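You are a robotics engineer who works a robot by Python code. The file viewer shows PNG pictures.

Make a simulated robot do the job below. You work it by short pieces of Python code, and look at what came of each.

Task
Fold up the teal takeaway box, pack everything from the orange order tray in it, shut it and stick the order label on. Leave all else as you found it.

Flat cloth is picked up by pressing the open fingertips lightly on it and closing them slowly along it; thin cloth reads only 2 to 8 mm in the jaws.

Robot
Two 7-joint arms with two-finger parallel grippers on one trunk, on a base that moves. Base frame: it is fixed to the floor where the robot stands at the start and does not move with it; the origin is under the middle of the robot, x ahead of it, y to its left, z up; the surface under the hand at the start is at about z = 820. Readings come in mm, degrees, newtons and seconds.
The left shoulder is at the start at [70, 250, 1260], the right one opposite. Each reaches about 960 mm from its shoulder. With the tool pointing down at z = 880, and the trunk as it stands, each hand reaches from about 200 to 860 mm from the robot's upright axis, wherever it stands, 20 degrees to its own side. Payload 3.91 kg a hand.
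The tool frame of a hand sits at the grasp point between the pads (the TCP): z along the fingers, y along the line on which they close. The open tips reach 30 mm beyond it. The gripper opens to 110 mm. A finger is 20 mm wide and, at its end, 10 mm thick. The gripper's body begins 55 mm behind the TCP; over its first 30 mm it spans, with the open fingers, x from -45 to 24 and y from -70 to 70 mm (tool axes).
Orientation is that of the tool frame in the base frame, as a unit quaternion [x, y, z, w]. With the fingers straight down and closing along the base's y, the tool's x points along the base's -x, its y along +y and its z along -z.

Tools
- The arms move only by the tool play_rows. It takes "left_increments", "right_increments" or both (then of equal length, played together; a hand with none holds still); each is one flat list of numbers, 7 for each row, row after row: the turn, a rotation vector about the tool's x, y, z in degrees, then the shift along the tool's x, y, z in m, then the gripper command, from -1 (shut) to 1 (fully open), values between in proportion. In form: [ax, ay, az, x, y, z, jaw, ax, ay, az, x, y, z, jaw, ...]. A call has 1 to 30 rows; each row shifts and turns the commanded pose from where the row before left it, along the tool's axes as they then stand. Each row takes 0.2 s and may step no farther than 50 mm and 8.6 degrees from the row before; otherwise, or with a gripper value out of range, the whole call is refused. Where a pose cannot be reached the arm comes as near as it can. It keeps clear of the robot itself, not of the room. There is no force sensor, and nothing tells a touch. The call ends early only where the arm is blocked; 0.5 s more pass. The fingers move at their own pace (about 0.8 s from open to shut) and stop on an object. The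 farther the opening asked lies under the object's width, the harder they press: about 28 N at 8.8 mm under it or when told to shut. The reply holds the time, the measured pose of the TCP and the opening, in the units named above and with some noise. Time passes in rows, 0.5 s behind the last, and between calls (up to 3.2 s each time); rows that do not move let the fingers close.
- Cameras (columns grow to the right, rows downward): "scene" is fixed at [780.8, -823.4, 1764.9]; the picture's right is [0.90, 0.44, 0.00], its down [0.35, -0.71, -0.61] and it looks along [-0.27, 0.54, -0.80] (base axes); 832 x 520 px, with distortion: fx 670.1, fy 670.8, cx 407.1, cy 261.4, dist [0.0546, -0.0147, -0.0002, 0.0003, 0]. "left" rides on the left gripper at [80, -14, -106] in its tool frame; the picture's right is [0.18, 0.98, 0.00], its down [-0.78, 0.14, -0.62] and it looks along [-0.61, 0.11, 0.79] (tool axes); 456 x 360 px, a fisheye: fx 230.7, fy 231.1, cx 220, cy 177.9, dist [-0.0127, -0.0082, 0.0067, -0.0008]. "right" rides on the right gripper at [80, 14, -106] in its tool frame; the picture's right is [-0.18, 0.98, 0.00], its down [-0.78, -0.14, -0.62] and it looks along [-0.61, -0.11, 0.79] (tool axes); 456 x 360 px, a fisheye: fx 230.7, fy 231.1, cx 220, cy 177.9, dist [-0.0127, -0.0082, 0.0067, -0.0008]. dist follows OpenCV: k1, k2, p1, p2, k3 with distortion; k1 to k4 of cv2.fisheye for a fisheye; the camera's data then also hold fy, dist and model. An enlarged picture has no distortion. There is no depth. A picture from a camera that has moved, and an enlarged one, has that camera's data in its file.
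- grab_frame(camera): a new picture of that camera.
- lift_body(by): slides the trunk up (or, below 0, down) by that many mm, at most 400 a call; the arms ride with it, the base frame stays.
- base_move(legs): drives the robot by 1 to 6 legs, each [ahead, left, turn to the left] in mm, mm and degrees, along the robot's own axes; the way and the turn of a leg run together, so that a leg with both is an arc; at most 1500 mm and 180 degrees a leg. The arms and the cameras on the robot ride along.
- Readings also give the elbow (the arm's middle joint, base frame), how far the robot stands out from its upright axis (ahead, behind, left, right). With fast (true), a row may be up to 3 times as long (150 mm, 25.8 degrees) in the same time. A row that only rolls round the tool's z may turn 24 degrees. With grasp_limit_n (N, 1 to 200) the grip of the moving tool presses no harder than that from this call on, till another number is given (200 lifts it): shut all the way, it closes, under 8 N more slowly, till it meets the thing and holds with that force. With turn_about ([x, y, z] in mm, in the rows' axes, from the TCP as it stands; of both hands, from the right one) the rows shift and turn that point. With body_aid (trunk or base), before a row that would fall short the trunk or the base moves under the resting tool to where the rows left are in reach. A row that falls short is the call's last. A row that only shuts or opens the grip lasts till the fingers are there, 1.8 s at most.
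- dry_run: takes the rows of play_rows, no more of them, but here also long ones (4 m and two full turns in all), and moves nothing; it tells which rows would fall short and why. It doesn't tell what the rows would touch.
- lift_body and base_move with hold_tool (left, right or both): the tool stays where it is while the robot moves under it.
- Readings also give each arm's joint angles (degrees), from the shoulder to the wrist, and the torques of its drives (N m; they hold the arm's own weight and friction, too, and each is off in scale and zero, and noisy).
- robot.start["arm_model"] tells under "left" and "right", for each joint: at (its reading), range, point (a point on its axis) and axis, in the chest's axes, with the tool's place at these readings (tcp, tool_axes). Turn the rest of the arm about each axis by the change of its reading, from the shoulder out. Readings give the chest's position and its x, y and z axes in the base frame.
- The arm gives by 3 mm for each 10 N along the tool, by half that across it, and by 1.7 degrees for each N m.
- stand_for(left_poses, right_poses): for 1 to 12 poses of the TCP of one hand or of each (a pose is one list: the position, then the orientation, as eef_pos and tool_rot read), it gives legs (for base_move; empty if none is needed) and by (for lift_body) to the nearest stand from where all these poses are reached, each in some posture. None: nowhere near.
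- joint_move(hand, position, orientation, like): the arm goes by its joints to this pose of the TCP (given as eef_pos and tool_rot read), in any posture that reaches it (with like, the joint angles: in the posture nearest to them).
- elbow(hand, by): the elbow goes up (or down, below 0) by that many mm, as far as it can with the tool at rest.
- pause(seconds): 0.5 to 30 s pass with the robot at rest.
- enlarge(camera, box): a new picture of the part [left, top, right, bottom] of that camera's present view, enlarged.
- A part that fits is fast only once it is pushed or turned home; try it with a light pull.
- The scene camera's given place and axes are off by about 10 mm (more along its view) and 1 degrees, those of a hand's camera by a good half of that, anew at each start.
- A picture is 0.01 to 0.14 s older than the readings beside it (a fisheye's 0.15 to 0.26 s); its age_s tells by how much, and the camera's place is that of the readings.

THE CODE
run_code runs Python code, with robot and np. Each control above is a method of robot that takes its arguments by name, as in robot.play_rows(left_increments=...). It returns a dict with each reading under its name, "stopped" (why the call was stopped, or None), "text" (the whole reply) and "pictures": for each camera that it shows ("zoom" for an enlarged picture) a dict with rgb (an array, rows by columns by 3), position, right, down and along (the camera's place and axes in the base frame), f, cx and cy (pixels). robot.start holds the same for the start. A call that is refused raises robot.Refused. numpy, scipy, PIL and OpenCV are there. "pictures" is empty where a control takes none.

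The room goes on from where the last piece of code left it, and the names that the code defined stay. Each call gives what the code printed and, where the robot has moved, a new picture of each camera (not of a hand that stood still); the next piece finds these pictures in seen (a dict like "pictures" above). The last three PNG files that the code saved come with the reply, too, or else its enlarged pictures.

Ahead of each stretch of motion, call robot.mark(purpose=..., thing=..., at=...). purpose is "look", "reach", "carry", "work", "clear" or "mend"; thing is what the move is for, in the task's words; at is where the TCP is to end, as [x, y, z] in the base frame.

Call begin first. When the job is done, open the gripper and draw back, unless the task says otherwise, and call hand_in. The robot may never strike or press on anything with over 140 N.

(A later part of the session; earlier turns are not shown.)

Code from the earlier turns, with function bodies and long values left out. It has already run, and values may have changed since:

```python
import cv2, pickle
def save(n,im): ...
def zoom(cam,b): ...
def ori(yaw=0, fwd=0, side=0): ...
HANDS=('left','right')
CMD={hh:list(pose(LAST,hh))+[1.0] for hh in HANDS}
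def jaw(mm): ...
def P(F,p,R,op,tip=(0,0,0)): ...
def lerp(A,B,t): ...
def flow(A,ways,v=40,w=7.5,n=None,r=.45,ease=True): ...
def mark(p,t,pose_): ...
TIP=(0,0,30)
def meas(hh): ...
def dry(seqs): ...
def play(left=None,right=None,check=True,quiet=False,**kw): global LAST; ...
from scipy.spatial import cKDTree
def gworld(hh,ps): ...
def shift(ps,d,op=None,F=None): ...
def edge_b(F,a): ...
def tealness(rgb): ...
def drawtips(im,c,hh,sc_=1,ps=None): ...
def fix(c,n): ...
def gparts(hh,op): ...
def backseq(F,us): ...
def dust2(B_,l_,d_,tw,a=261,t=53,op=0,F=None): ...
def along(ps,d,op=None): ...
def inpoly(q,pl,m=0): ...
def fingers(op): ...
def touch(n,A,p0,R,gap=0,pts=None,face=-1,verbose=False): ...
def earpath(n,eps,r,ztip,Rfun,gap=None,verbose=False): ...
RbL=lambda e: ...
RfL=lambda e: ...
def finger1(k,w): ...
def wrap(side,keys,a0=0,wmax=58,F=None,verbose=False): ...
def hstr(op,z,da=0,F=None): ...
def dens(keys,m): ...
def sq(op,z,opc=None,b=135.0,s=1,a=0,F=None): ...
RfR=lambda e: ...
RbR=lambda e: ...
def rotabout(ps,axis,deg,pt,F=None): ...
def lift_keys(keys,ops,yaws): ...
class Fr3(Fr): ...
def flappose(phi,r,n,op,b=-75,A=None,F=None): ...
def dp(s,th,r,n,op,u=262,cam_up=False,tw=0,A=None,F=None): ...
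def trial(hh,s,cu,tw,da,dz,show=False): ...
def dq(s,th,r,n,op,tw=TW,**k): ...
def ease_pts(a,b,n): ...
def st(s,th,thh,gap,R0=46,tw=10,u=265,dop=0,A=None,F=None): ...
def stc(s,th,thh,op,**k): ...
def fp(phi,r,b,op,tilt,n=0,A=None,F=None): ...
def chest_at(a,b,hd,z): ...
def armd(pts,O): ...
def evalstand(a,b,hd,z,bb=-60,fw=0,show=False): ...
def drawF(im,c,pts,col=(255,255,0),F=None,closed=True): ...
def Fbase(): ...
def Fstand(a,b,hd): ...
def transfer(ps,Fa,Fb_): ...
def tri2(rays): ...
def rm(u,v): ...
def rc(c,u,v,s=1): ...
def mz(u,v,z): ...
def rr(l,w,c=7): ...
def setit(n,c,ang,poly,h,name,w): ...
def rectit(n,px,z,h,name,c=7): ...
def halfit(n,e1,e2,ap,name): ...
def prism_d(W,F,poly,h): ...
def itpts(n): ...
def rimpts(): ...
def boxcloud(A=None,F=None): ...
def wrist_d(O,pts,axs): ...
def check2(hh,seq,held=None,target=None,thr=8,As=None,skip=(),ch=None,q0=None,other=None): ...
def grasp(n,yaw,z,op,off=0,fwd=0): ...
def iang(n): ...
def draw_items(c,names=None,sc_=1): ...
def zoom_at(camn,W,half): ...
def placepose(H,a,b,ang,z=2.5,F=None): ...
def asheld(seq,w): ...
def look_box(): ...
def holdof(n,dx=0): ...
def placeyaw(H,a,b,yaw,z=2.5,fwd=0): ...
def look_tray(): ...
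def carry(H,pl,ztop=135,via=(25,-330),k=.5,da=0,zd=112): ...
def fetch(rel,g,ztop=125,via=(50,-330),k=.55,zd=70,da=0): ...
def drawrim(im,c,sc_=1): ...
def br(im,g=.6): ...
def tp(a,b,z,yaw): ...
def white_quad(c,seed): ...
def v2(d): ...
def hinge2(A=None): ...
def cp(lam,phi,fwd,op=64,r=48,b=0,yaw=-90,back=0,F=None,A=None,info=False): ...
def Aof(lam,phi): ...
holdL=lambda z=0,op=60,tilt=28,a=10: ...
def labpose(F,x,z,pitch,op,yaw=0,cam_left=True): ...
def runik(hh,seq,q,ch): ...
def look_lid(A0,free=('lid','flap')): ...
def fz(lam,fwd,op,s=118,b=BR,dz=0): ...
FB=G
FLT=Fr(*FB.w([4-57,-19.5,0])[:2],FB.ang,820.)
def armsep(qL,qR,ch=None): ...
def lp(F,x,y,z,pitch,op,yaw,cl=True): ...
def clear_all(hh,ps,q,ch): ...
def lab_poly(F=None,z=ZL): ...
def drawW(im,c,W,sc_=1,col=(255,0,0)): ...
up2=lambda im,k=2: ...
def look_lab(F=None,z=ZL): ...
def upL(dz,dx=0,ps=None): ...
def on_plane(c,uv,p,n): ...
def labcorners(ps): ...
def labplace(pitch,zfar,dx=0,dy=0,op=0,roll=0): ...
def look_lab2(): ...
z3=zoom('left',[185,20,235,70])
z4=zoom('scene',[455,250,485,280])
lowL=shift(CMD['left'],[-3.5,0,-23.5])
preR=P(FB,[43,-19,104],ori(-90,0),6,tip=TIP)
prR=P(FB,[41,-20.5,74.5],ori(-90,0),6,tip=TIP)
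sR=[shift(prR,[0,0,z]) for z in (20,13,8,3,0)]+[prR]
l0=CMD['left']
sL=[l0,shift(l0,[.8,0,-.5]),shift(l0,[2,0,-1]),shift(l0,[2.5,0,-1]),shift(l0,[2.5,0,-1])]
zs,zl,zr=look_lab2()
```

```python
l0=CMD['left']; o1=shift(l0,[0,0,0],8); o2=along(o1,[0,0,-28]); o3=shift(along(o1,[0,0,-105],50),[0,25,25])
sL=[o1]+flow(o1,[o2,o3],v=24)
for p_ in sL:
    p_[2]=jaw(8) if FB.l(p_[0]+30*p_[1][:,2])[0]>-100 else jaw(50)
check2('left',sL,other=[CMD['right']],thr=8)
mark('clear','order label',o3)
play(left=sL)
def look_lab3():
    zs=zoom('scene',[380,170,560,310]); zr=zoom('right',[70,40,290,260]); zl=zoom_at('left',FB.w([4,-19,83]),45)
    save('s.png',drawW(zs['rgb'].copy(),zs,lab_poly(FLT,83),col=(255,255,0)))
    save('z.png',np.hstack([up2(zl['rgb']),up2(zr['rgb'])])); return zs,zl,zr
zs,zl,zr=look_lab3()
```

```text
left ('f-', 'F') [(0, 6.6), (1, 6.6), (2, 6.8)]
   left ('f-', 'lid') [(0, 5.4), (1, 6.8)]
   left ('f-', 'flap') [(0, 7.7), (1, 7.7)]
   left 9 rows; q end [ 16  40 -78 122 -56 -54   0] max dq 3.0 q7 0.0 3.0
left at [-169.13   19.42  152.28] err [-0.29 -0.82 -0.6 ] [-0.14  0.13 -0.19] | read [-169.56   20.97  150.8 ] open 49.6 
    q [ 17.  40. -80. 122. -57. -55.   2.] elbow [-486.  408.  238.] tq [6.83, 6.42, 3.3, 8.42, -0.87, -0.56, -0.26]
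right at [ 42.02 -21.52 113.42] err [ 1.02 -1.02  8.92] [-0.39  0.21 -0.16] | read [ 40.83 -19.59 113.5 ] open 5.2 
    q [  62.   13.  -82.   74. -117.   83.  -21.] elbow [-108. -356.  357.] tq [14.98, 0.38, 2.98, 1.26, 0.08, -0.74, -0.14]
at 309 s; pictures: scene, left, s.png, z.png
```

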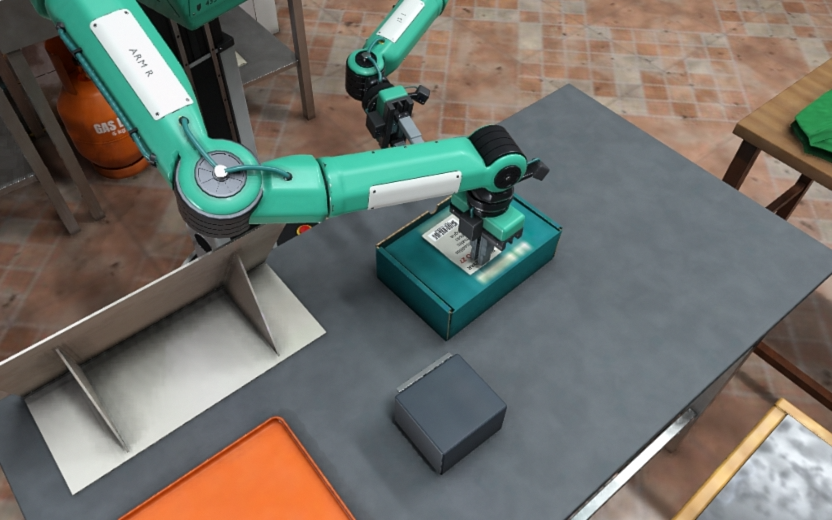

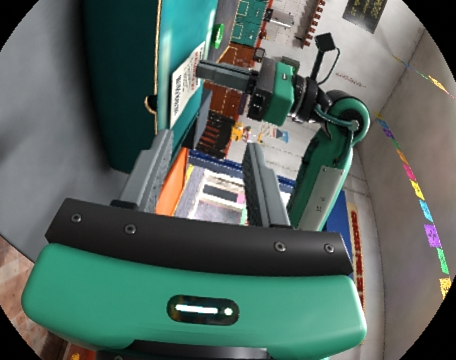

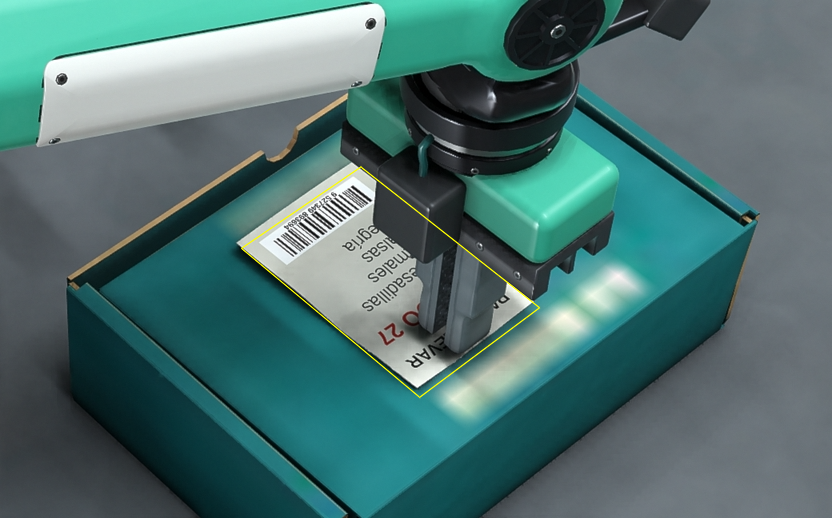

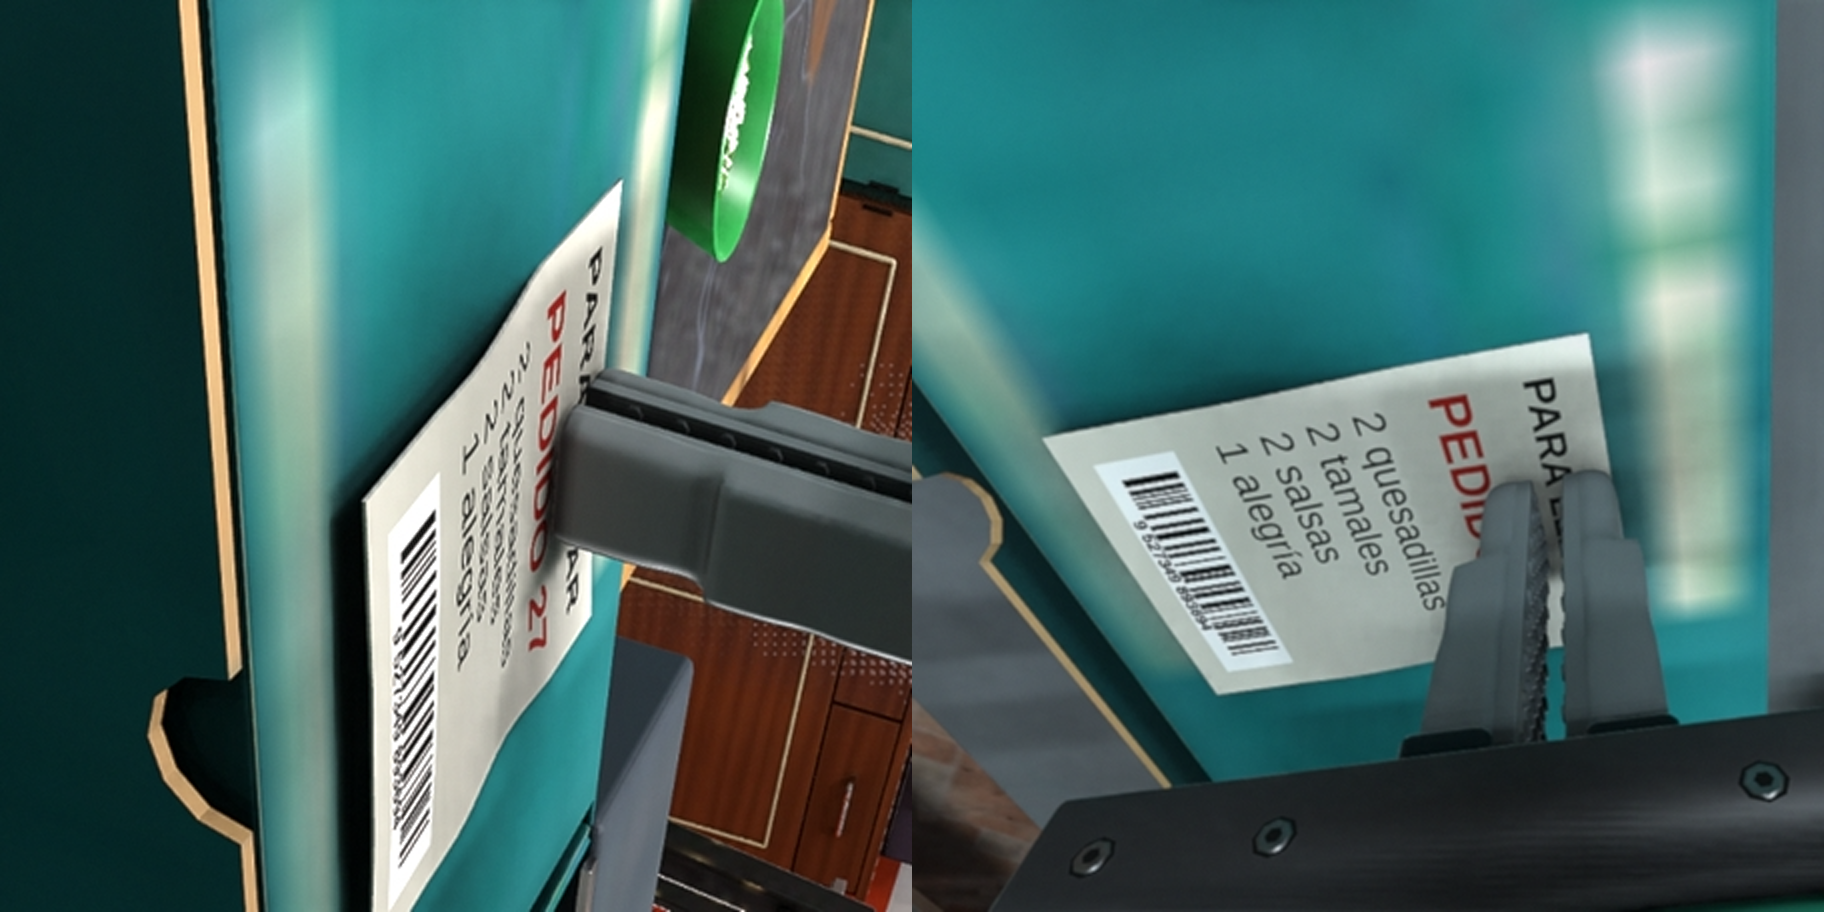

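```python
zs,zl,zr=look_lab3()
print(FB.l(CMD['right'][0]), FB.l(meas('right')[0]))
```

```text
[ 41.  -20.5 104.5] [ 41.43 -20.56 113.46]
at 309 s; pictures: s.png, z.png
```

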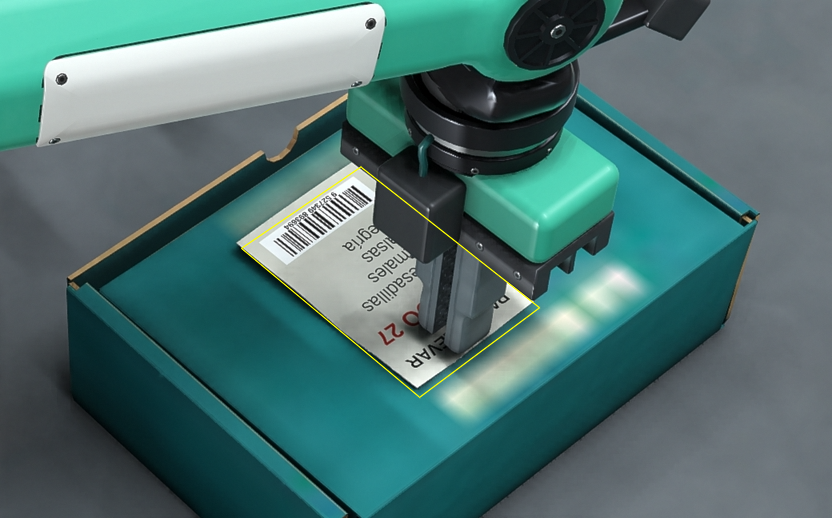

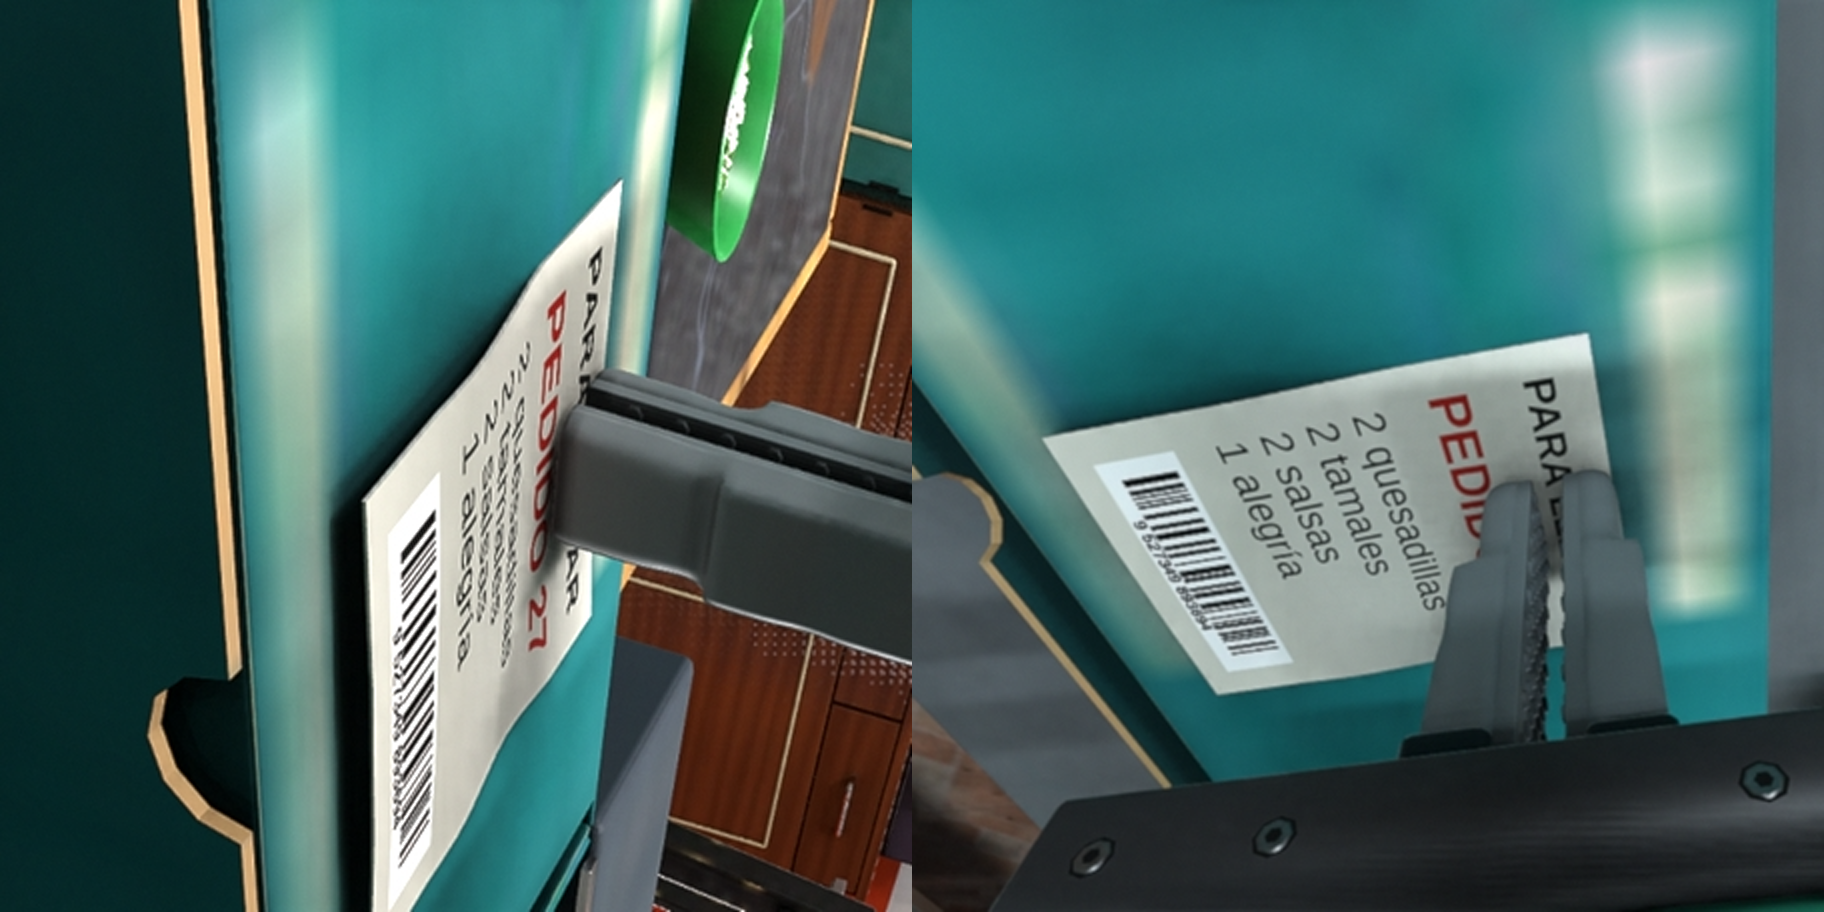

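```python
Rv=ori(-90,0)
def PT(a,z,op=6,b=-20.5): return P(FB,[a,b,z],Rv,op,tip=TIP)
A0=CMD['right']
s1=[PT(41,84),PT(37,94),PT(21,99),PT(5,95),PT(1,87),PT(1,80),PT(1,74)]+[PT(1,74)]*4
s2=[PT(1,83),PT(-3,93),PT(-18,98),PT(-33,94),PT(-37,86),PT(-37,79),PT(-37,73.5)]+[PT(-37,73.5)]*3
check2('right',s1+s2,other=[CMD['left']],thr=8,skip=('lid',))
print(dry({'right':s1+s2}))
```

```text
right 21 rows; q end [  65   16  -93   87 -114   79   -7] max dq 4.0 q7 -21.0 -7.0
True
at 309 s; pictures: scene
```

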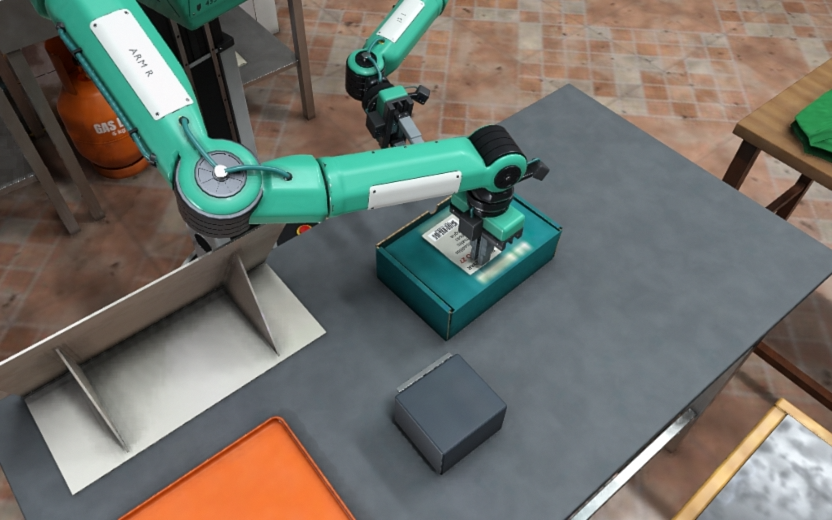

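```python
mark('work','order label',s2[-1])
play(right=s1+s2)
zs,zl,zr=look_lab3()
```

```text
left at [-169.09   19.54  151.72] err [-0.25 -0.7  -1.17] [-0.13  0.13 -0.15] | read [-169.83   21.4   149.2 ] open 49.6 
    q [ 17.  40. -80. 121. -57. -55.   2.] elbow [-486.  408.  238.] tq [7.53, 6.34, 2.93, 9.1, -0.67, -0.66, -0.38]
right at [-36.83 -22.17 110.53] err [ 0.17 -1.67  7.03] [-0.28 -0.   -0.08] | read [-38.16 -20.6  111.6 ] open 4.9 
    q [  59.   16.  -84.   88. -120.   85.  -10.] elbow [-118. -382.  341.] tq [15.37, -0.88, 3.82, 1.1, -0.23, -1.18, -0.15]
at 313 s; pictures: scene, right, s.png, z.png
```

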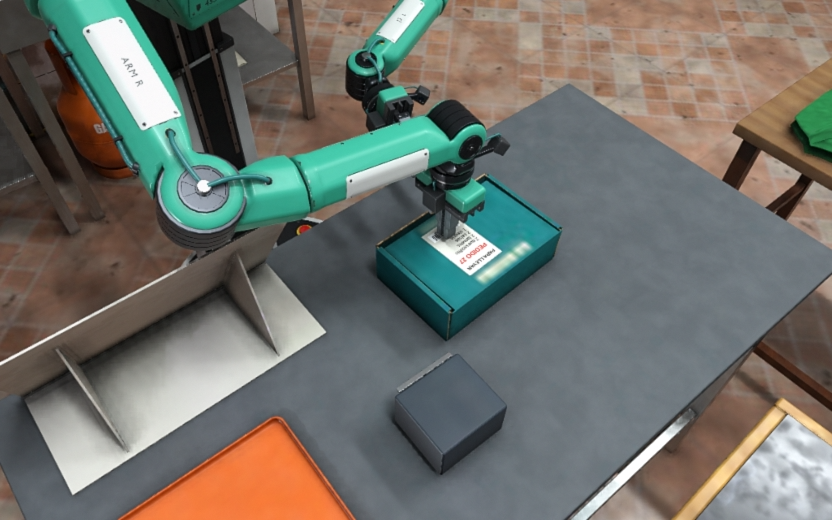

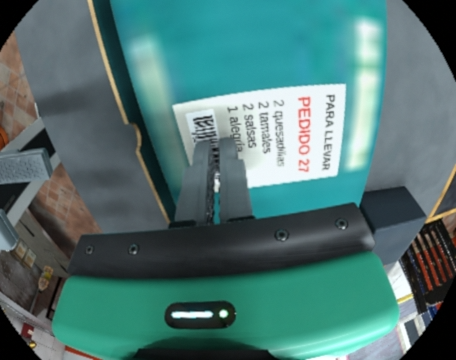

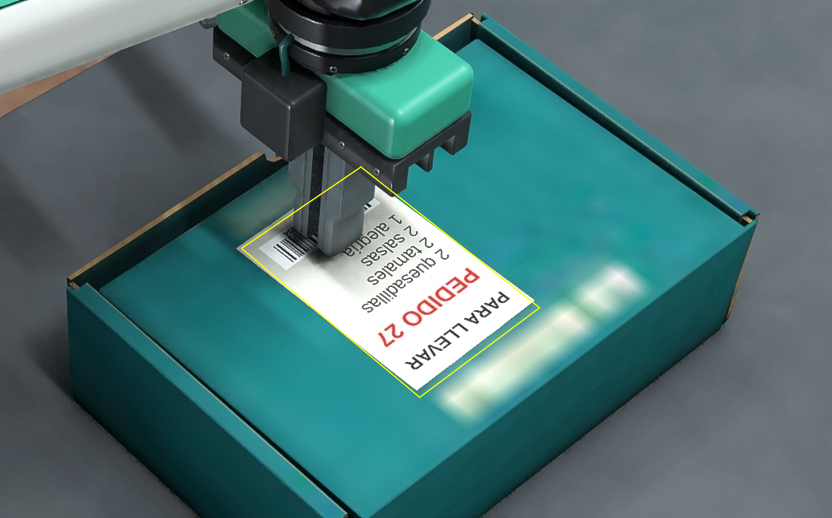

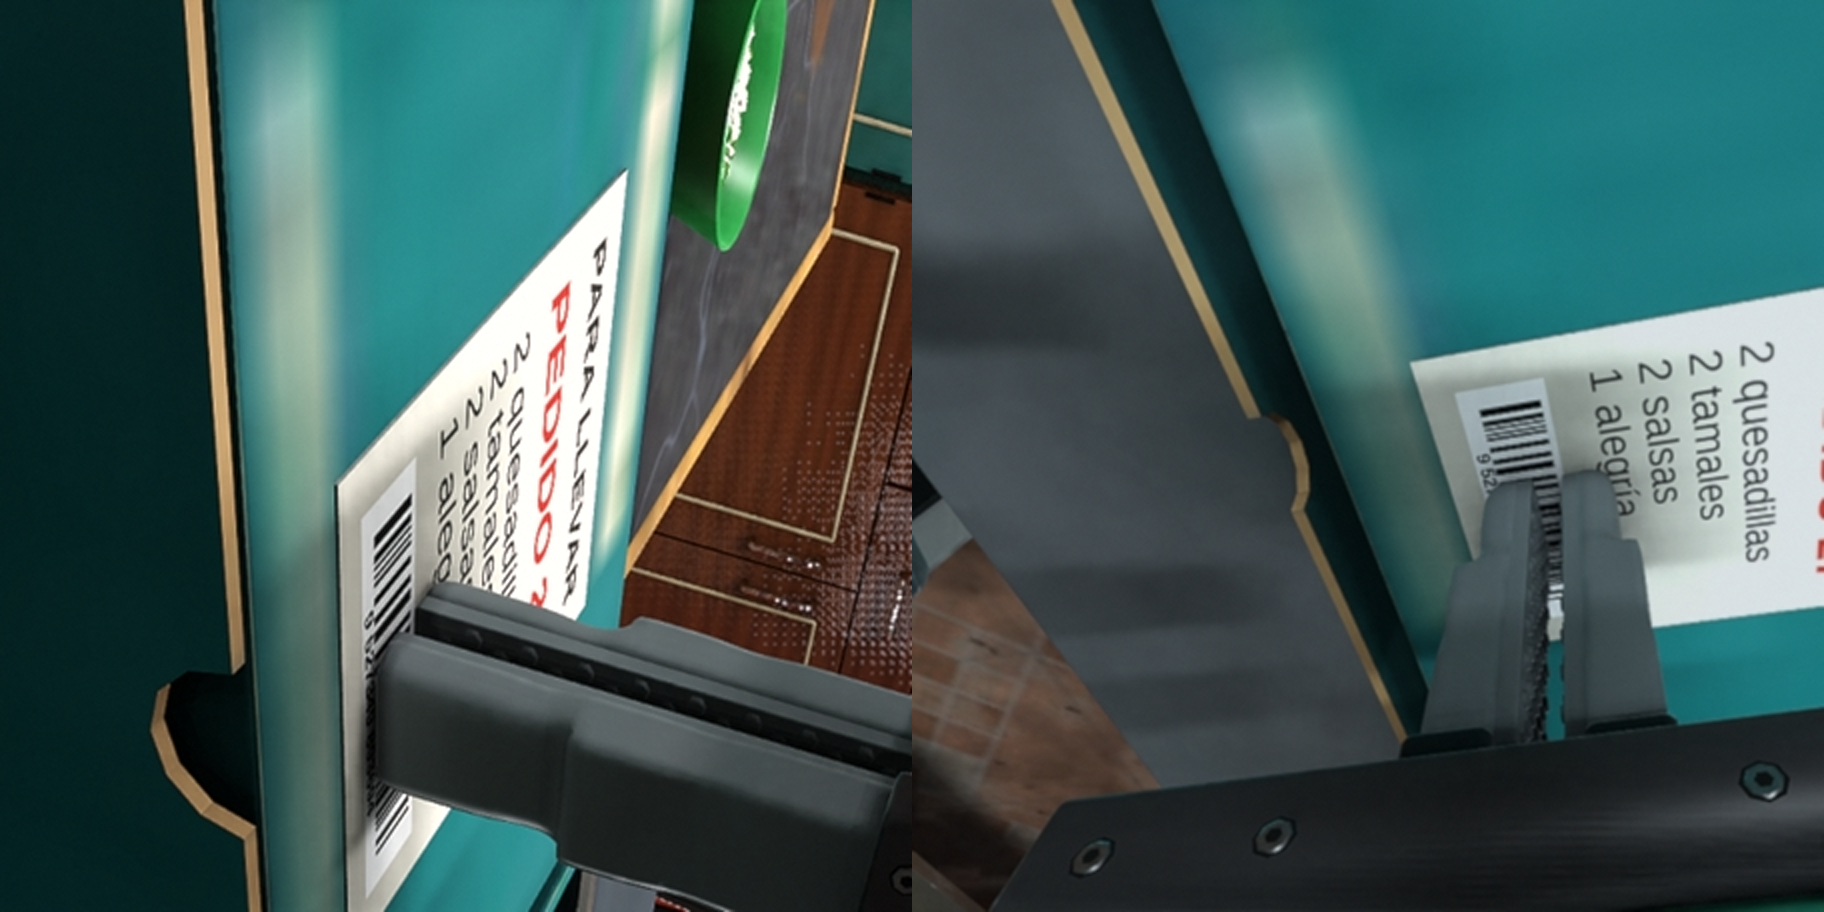

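```python
E=P(FB,[-75,-50,215],Rv,80,tip=TIP)
s3=[PT(-37,82),PT(-37,95)]+flow(PT(-37,95),[PT(-42,140,op=30,b=-24),E],v=30,ease=False)
s3=s3[:-1]+[lerp(s3[-2],E,.7),E]
for p in s3: print(np.round(FB.l(p[0])),round(p[2],2))
check2('right',s3,other=[CMD['left']],thr=30,skip=('lid',))
print(dry({'right':s3}))
```

```text
[-37. -20. 112.] -0.89
[-37. -20. 125.] -0.89
[-40. -23. 151.] -0.64
[-45. -27. 176.] -0.38
[-55. -34. 199.] -0.1
[-65. -42. 222.] 0.18
[-72. -48. 238.] 0.37
[-75. -50. 245.] 0.45
   right ('f-', 'flap') [(0, 25.4)]
   right ('arm', 'sign') [(0, 21), (1, 28)]
   right 8 rows; q end [  70   23  -84  106 -108   93    0] max dq 4.0 q7 -10.0 0.0
True
at 313 s; pictures: scene
```

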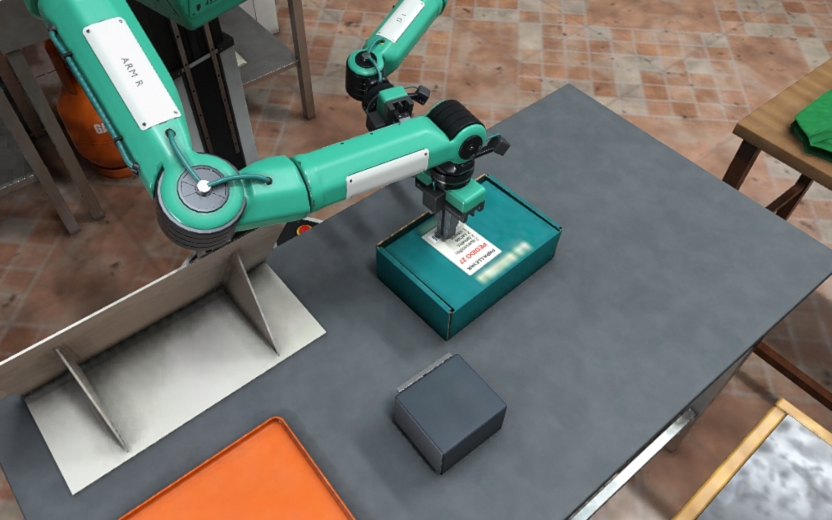

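```python
E=P(FB,[-52,-20.5,215],Rv,80,tip=TIP)
s3=[PT(-37,82),PT(-37,96),PT(-38,120,op=16),PT(-42,150,op=36),PT(-46,180,op=58),PT(-50,204,op=74),E]
check2('right',s3,other=[CMD['left']],thr=30,skip=('lid',))
mark('clear','teal takeaway box',E)
play(right=s3)
zs,zl,zr=look_lab3()
```

```text
right ('f-', 'flap') [(0, 25.4)]
   right ('arm', 'sign') [(0, 21), (1, 29)]
   right 7 rows; q end [  71   19  -83   98 -108   93   -3] max dq 3.0 q7 -10.0 -3.0
left at [-167.91   20.09  151.19] err [ 0.93 -0.16 -1.7 ] [ 0.04  0.09 -0.2 ] | read [-168.33   22.75  149.8 ] open 49.6 
    q [ 17.  40. -80. 122. -57. -56.   2.] elbow [-486.  408.  238.] tq [6.58, 5.44, 2.65, 8.82, -0.7, -0.64, -0.29]
right at [-51.72 -22.   243.25] err [ 0.28 -1.5  -1.75] [-0.16  0.01 -0.02] | read [-52.59 -19.76 243.5 ] open 80.3 
    q [  67.   18.  -79.  100. -111.   97.   -3.] elbow [ -92. -388.  397.] tq [22.45, -1.29, 9.55, 3.71, 0.29, -0.09, -0.07]
at 315 s; pictures: scene, right, s.png, z.png
```

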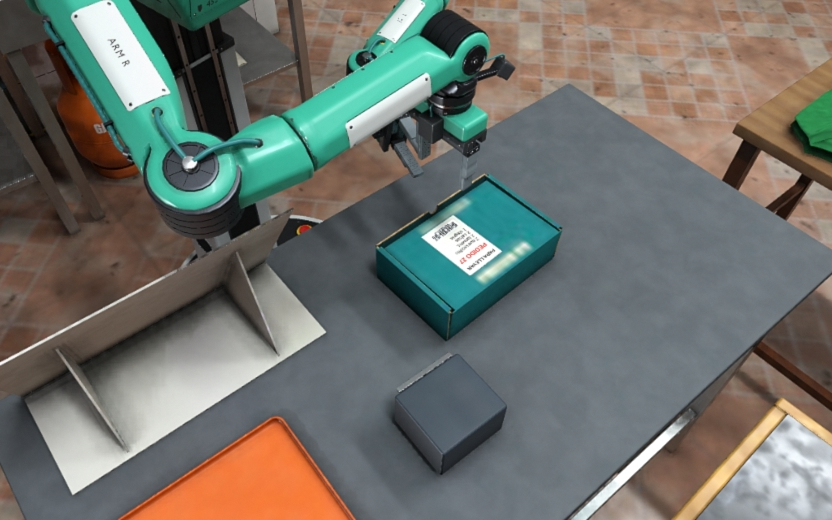

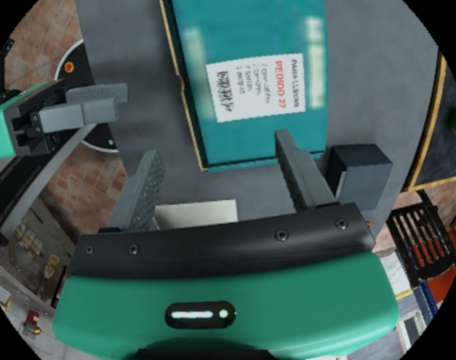

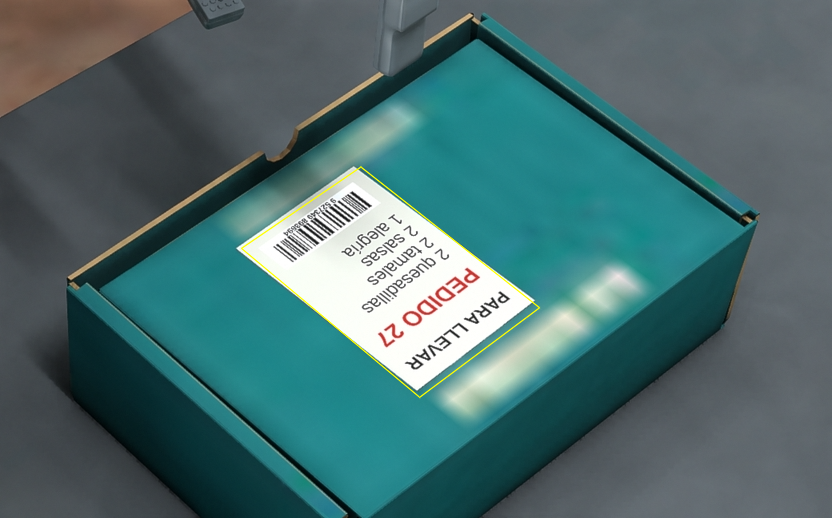

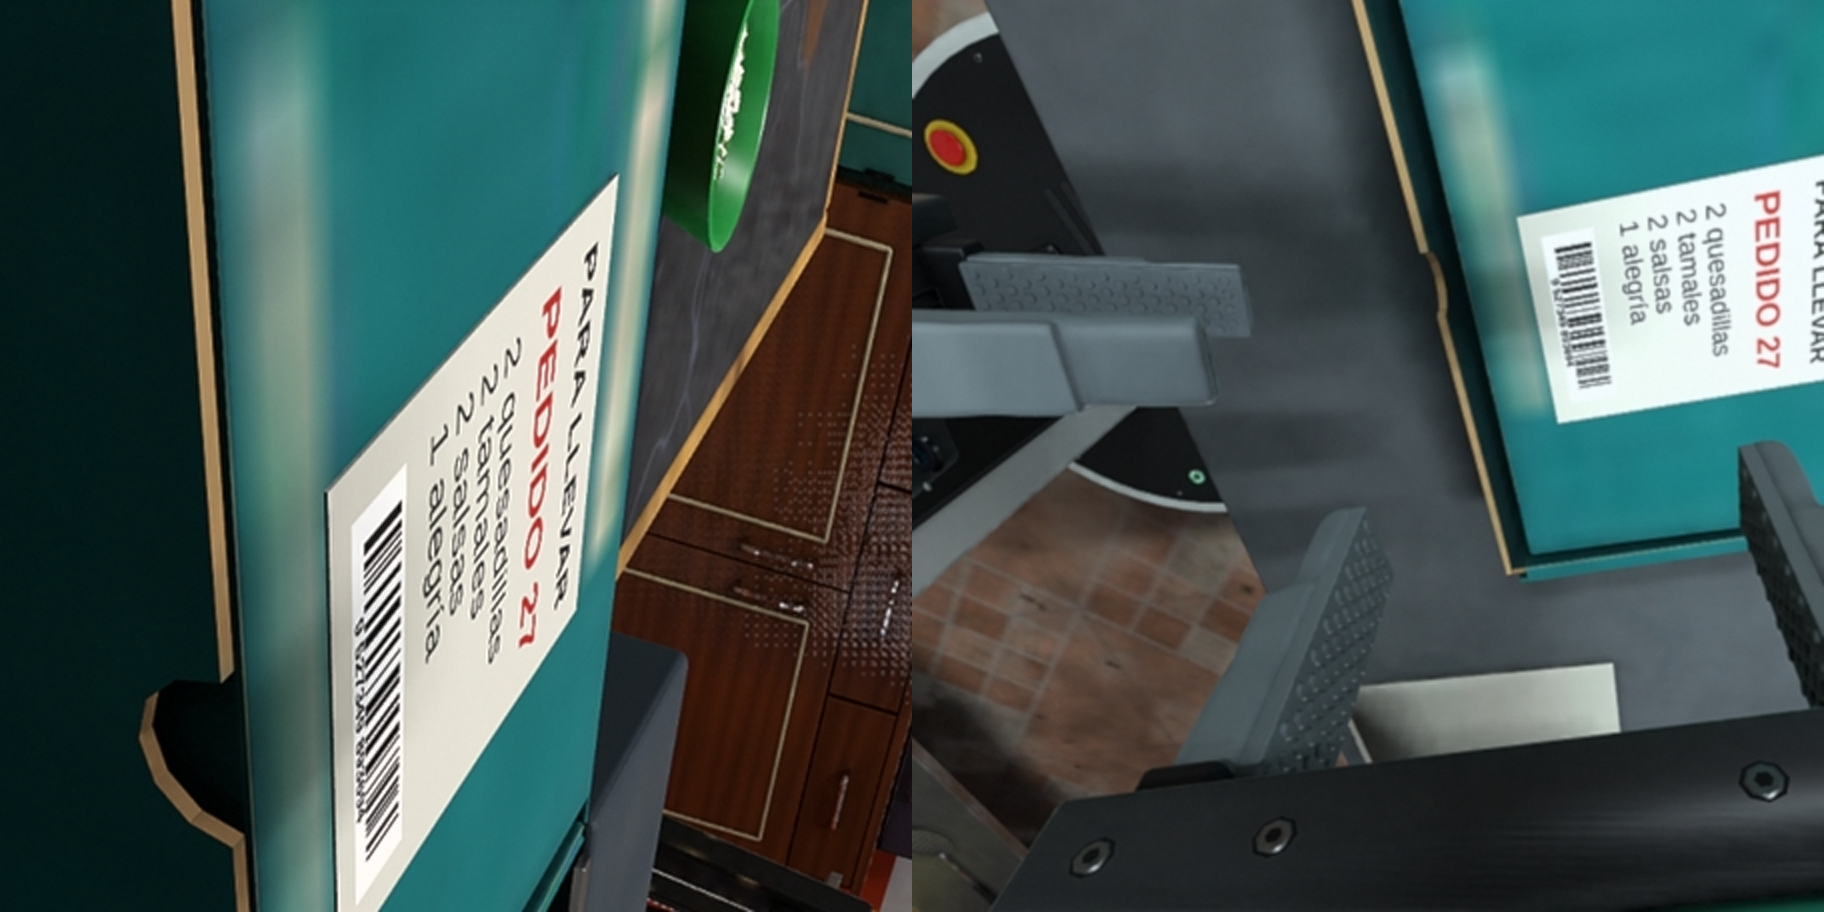

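```python
a=zoom('scene',[360,160,580,350])['rgb']
robot.pause(seconds=5)
b=zoom('scene',[360,160,580,350])['rgb']
d=np.abs(cv2.GaussianBlur(a,(7,7),0).astype(float)-cv2.GaussianBlur(b,(7,7),0).astype(float)).max(2)
print(a.shape,d.mean(),np.percentile(d,99.9),d.max())
save('s.png',b)
g=robot.grab_frame(camera='scene')['pictures']['scene']['rgb']
save('c.png',np.vstack([robot.start['pictures']['scene']['rgb'],g]))
save('l.png',up2(robot.grab_frame(camera='left')['pictures']['left']['rgb']))
BC=boxcloud()
for hh in HANDS:
    W=np.vstack(list(gworld(hh,CMD[hh]).values())); print(hh,'to box',cKDTree(BC).query(W)[0].min())
```

```text
(518, 832, 3) 0.6564936330561331 6.0 22.0
left to box 62.62310840685682
right to box 132.84634035710792
at 320 s; pictures: scene, s.png, c.png, l.png
```

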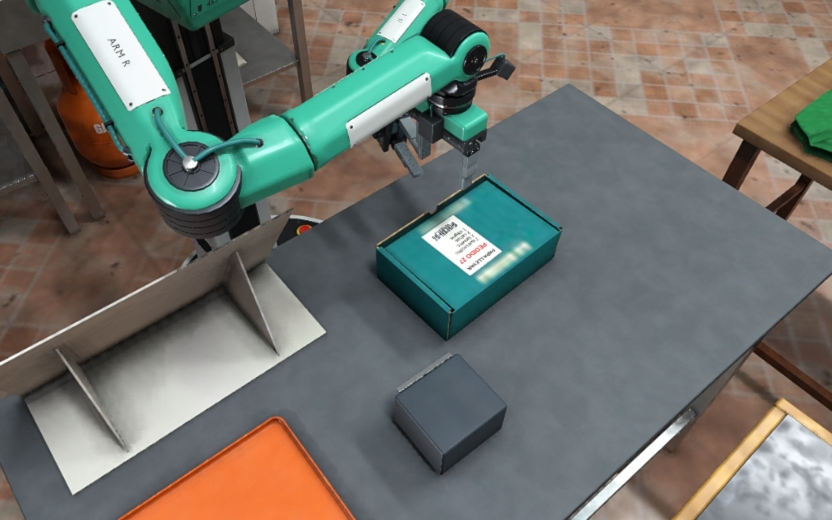

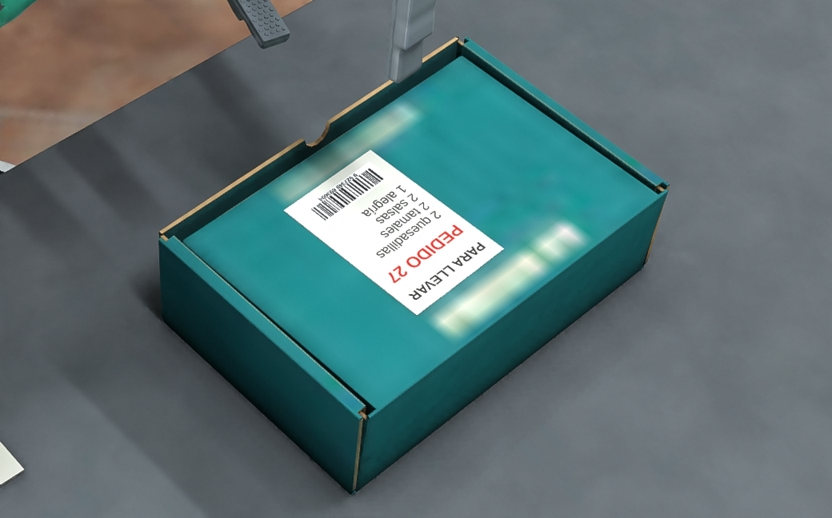

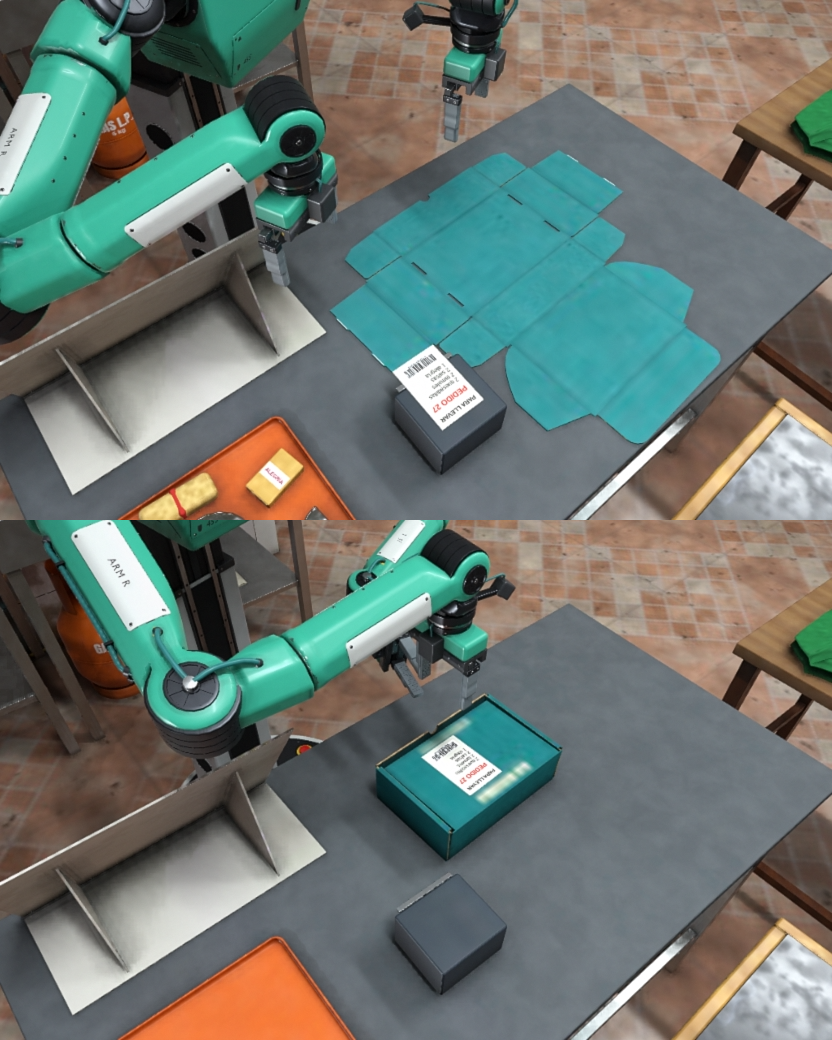

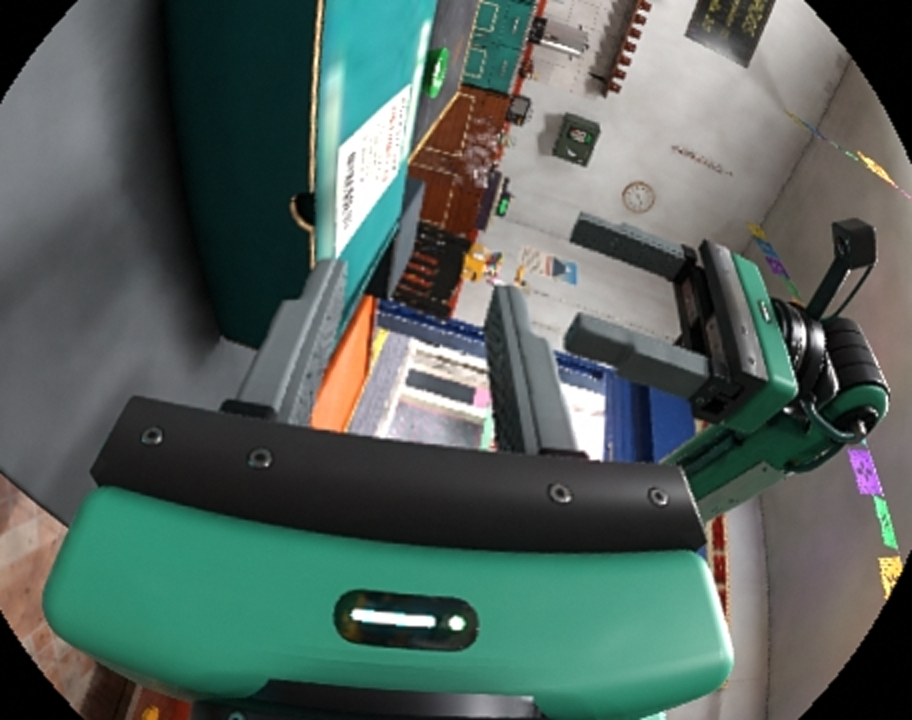

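Request:
hand_in()

```text
Handed in.
```

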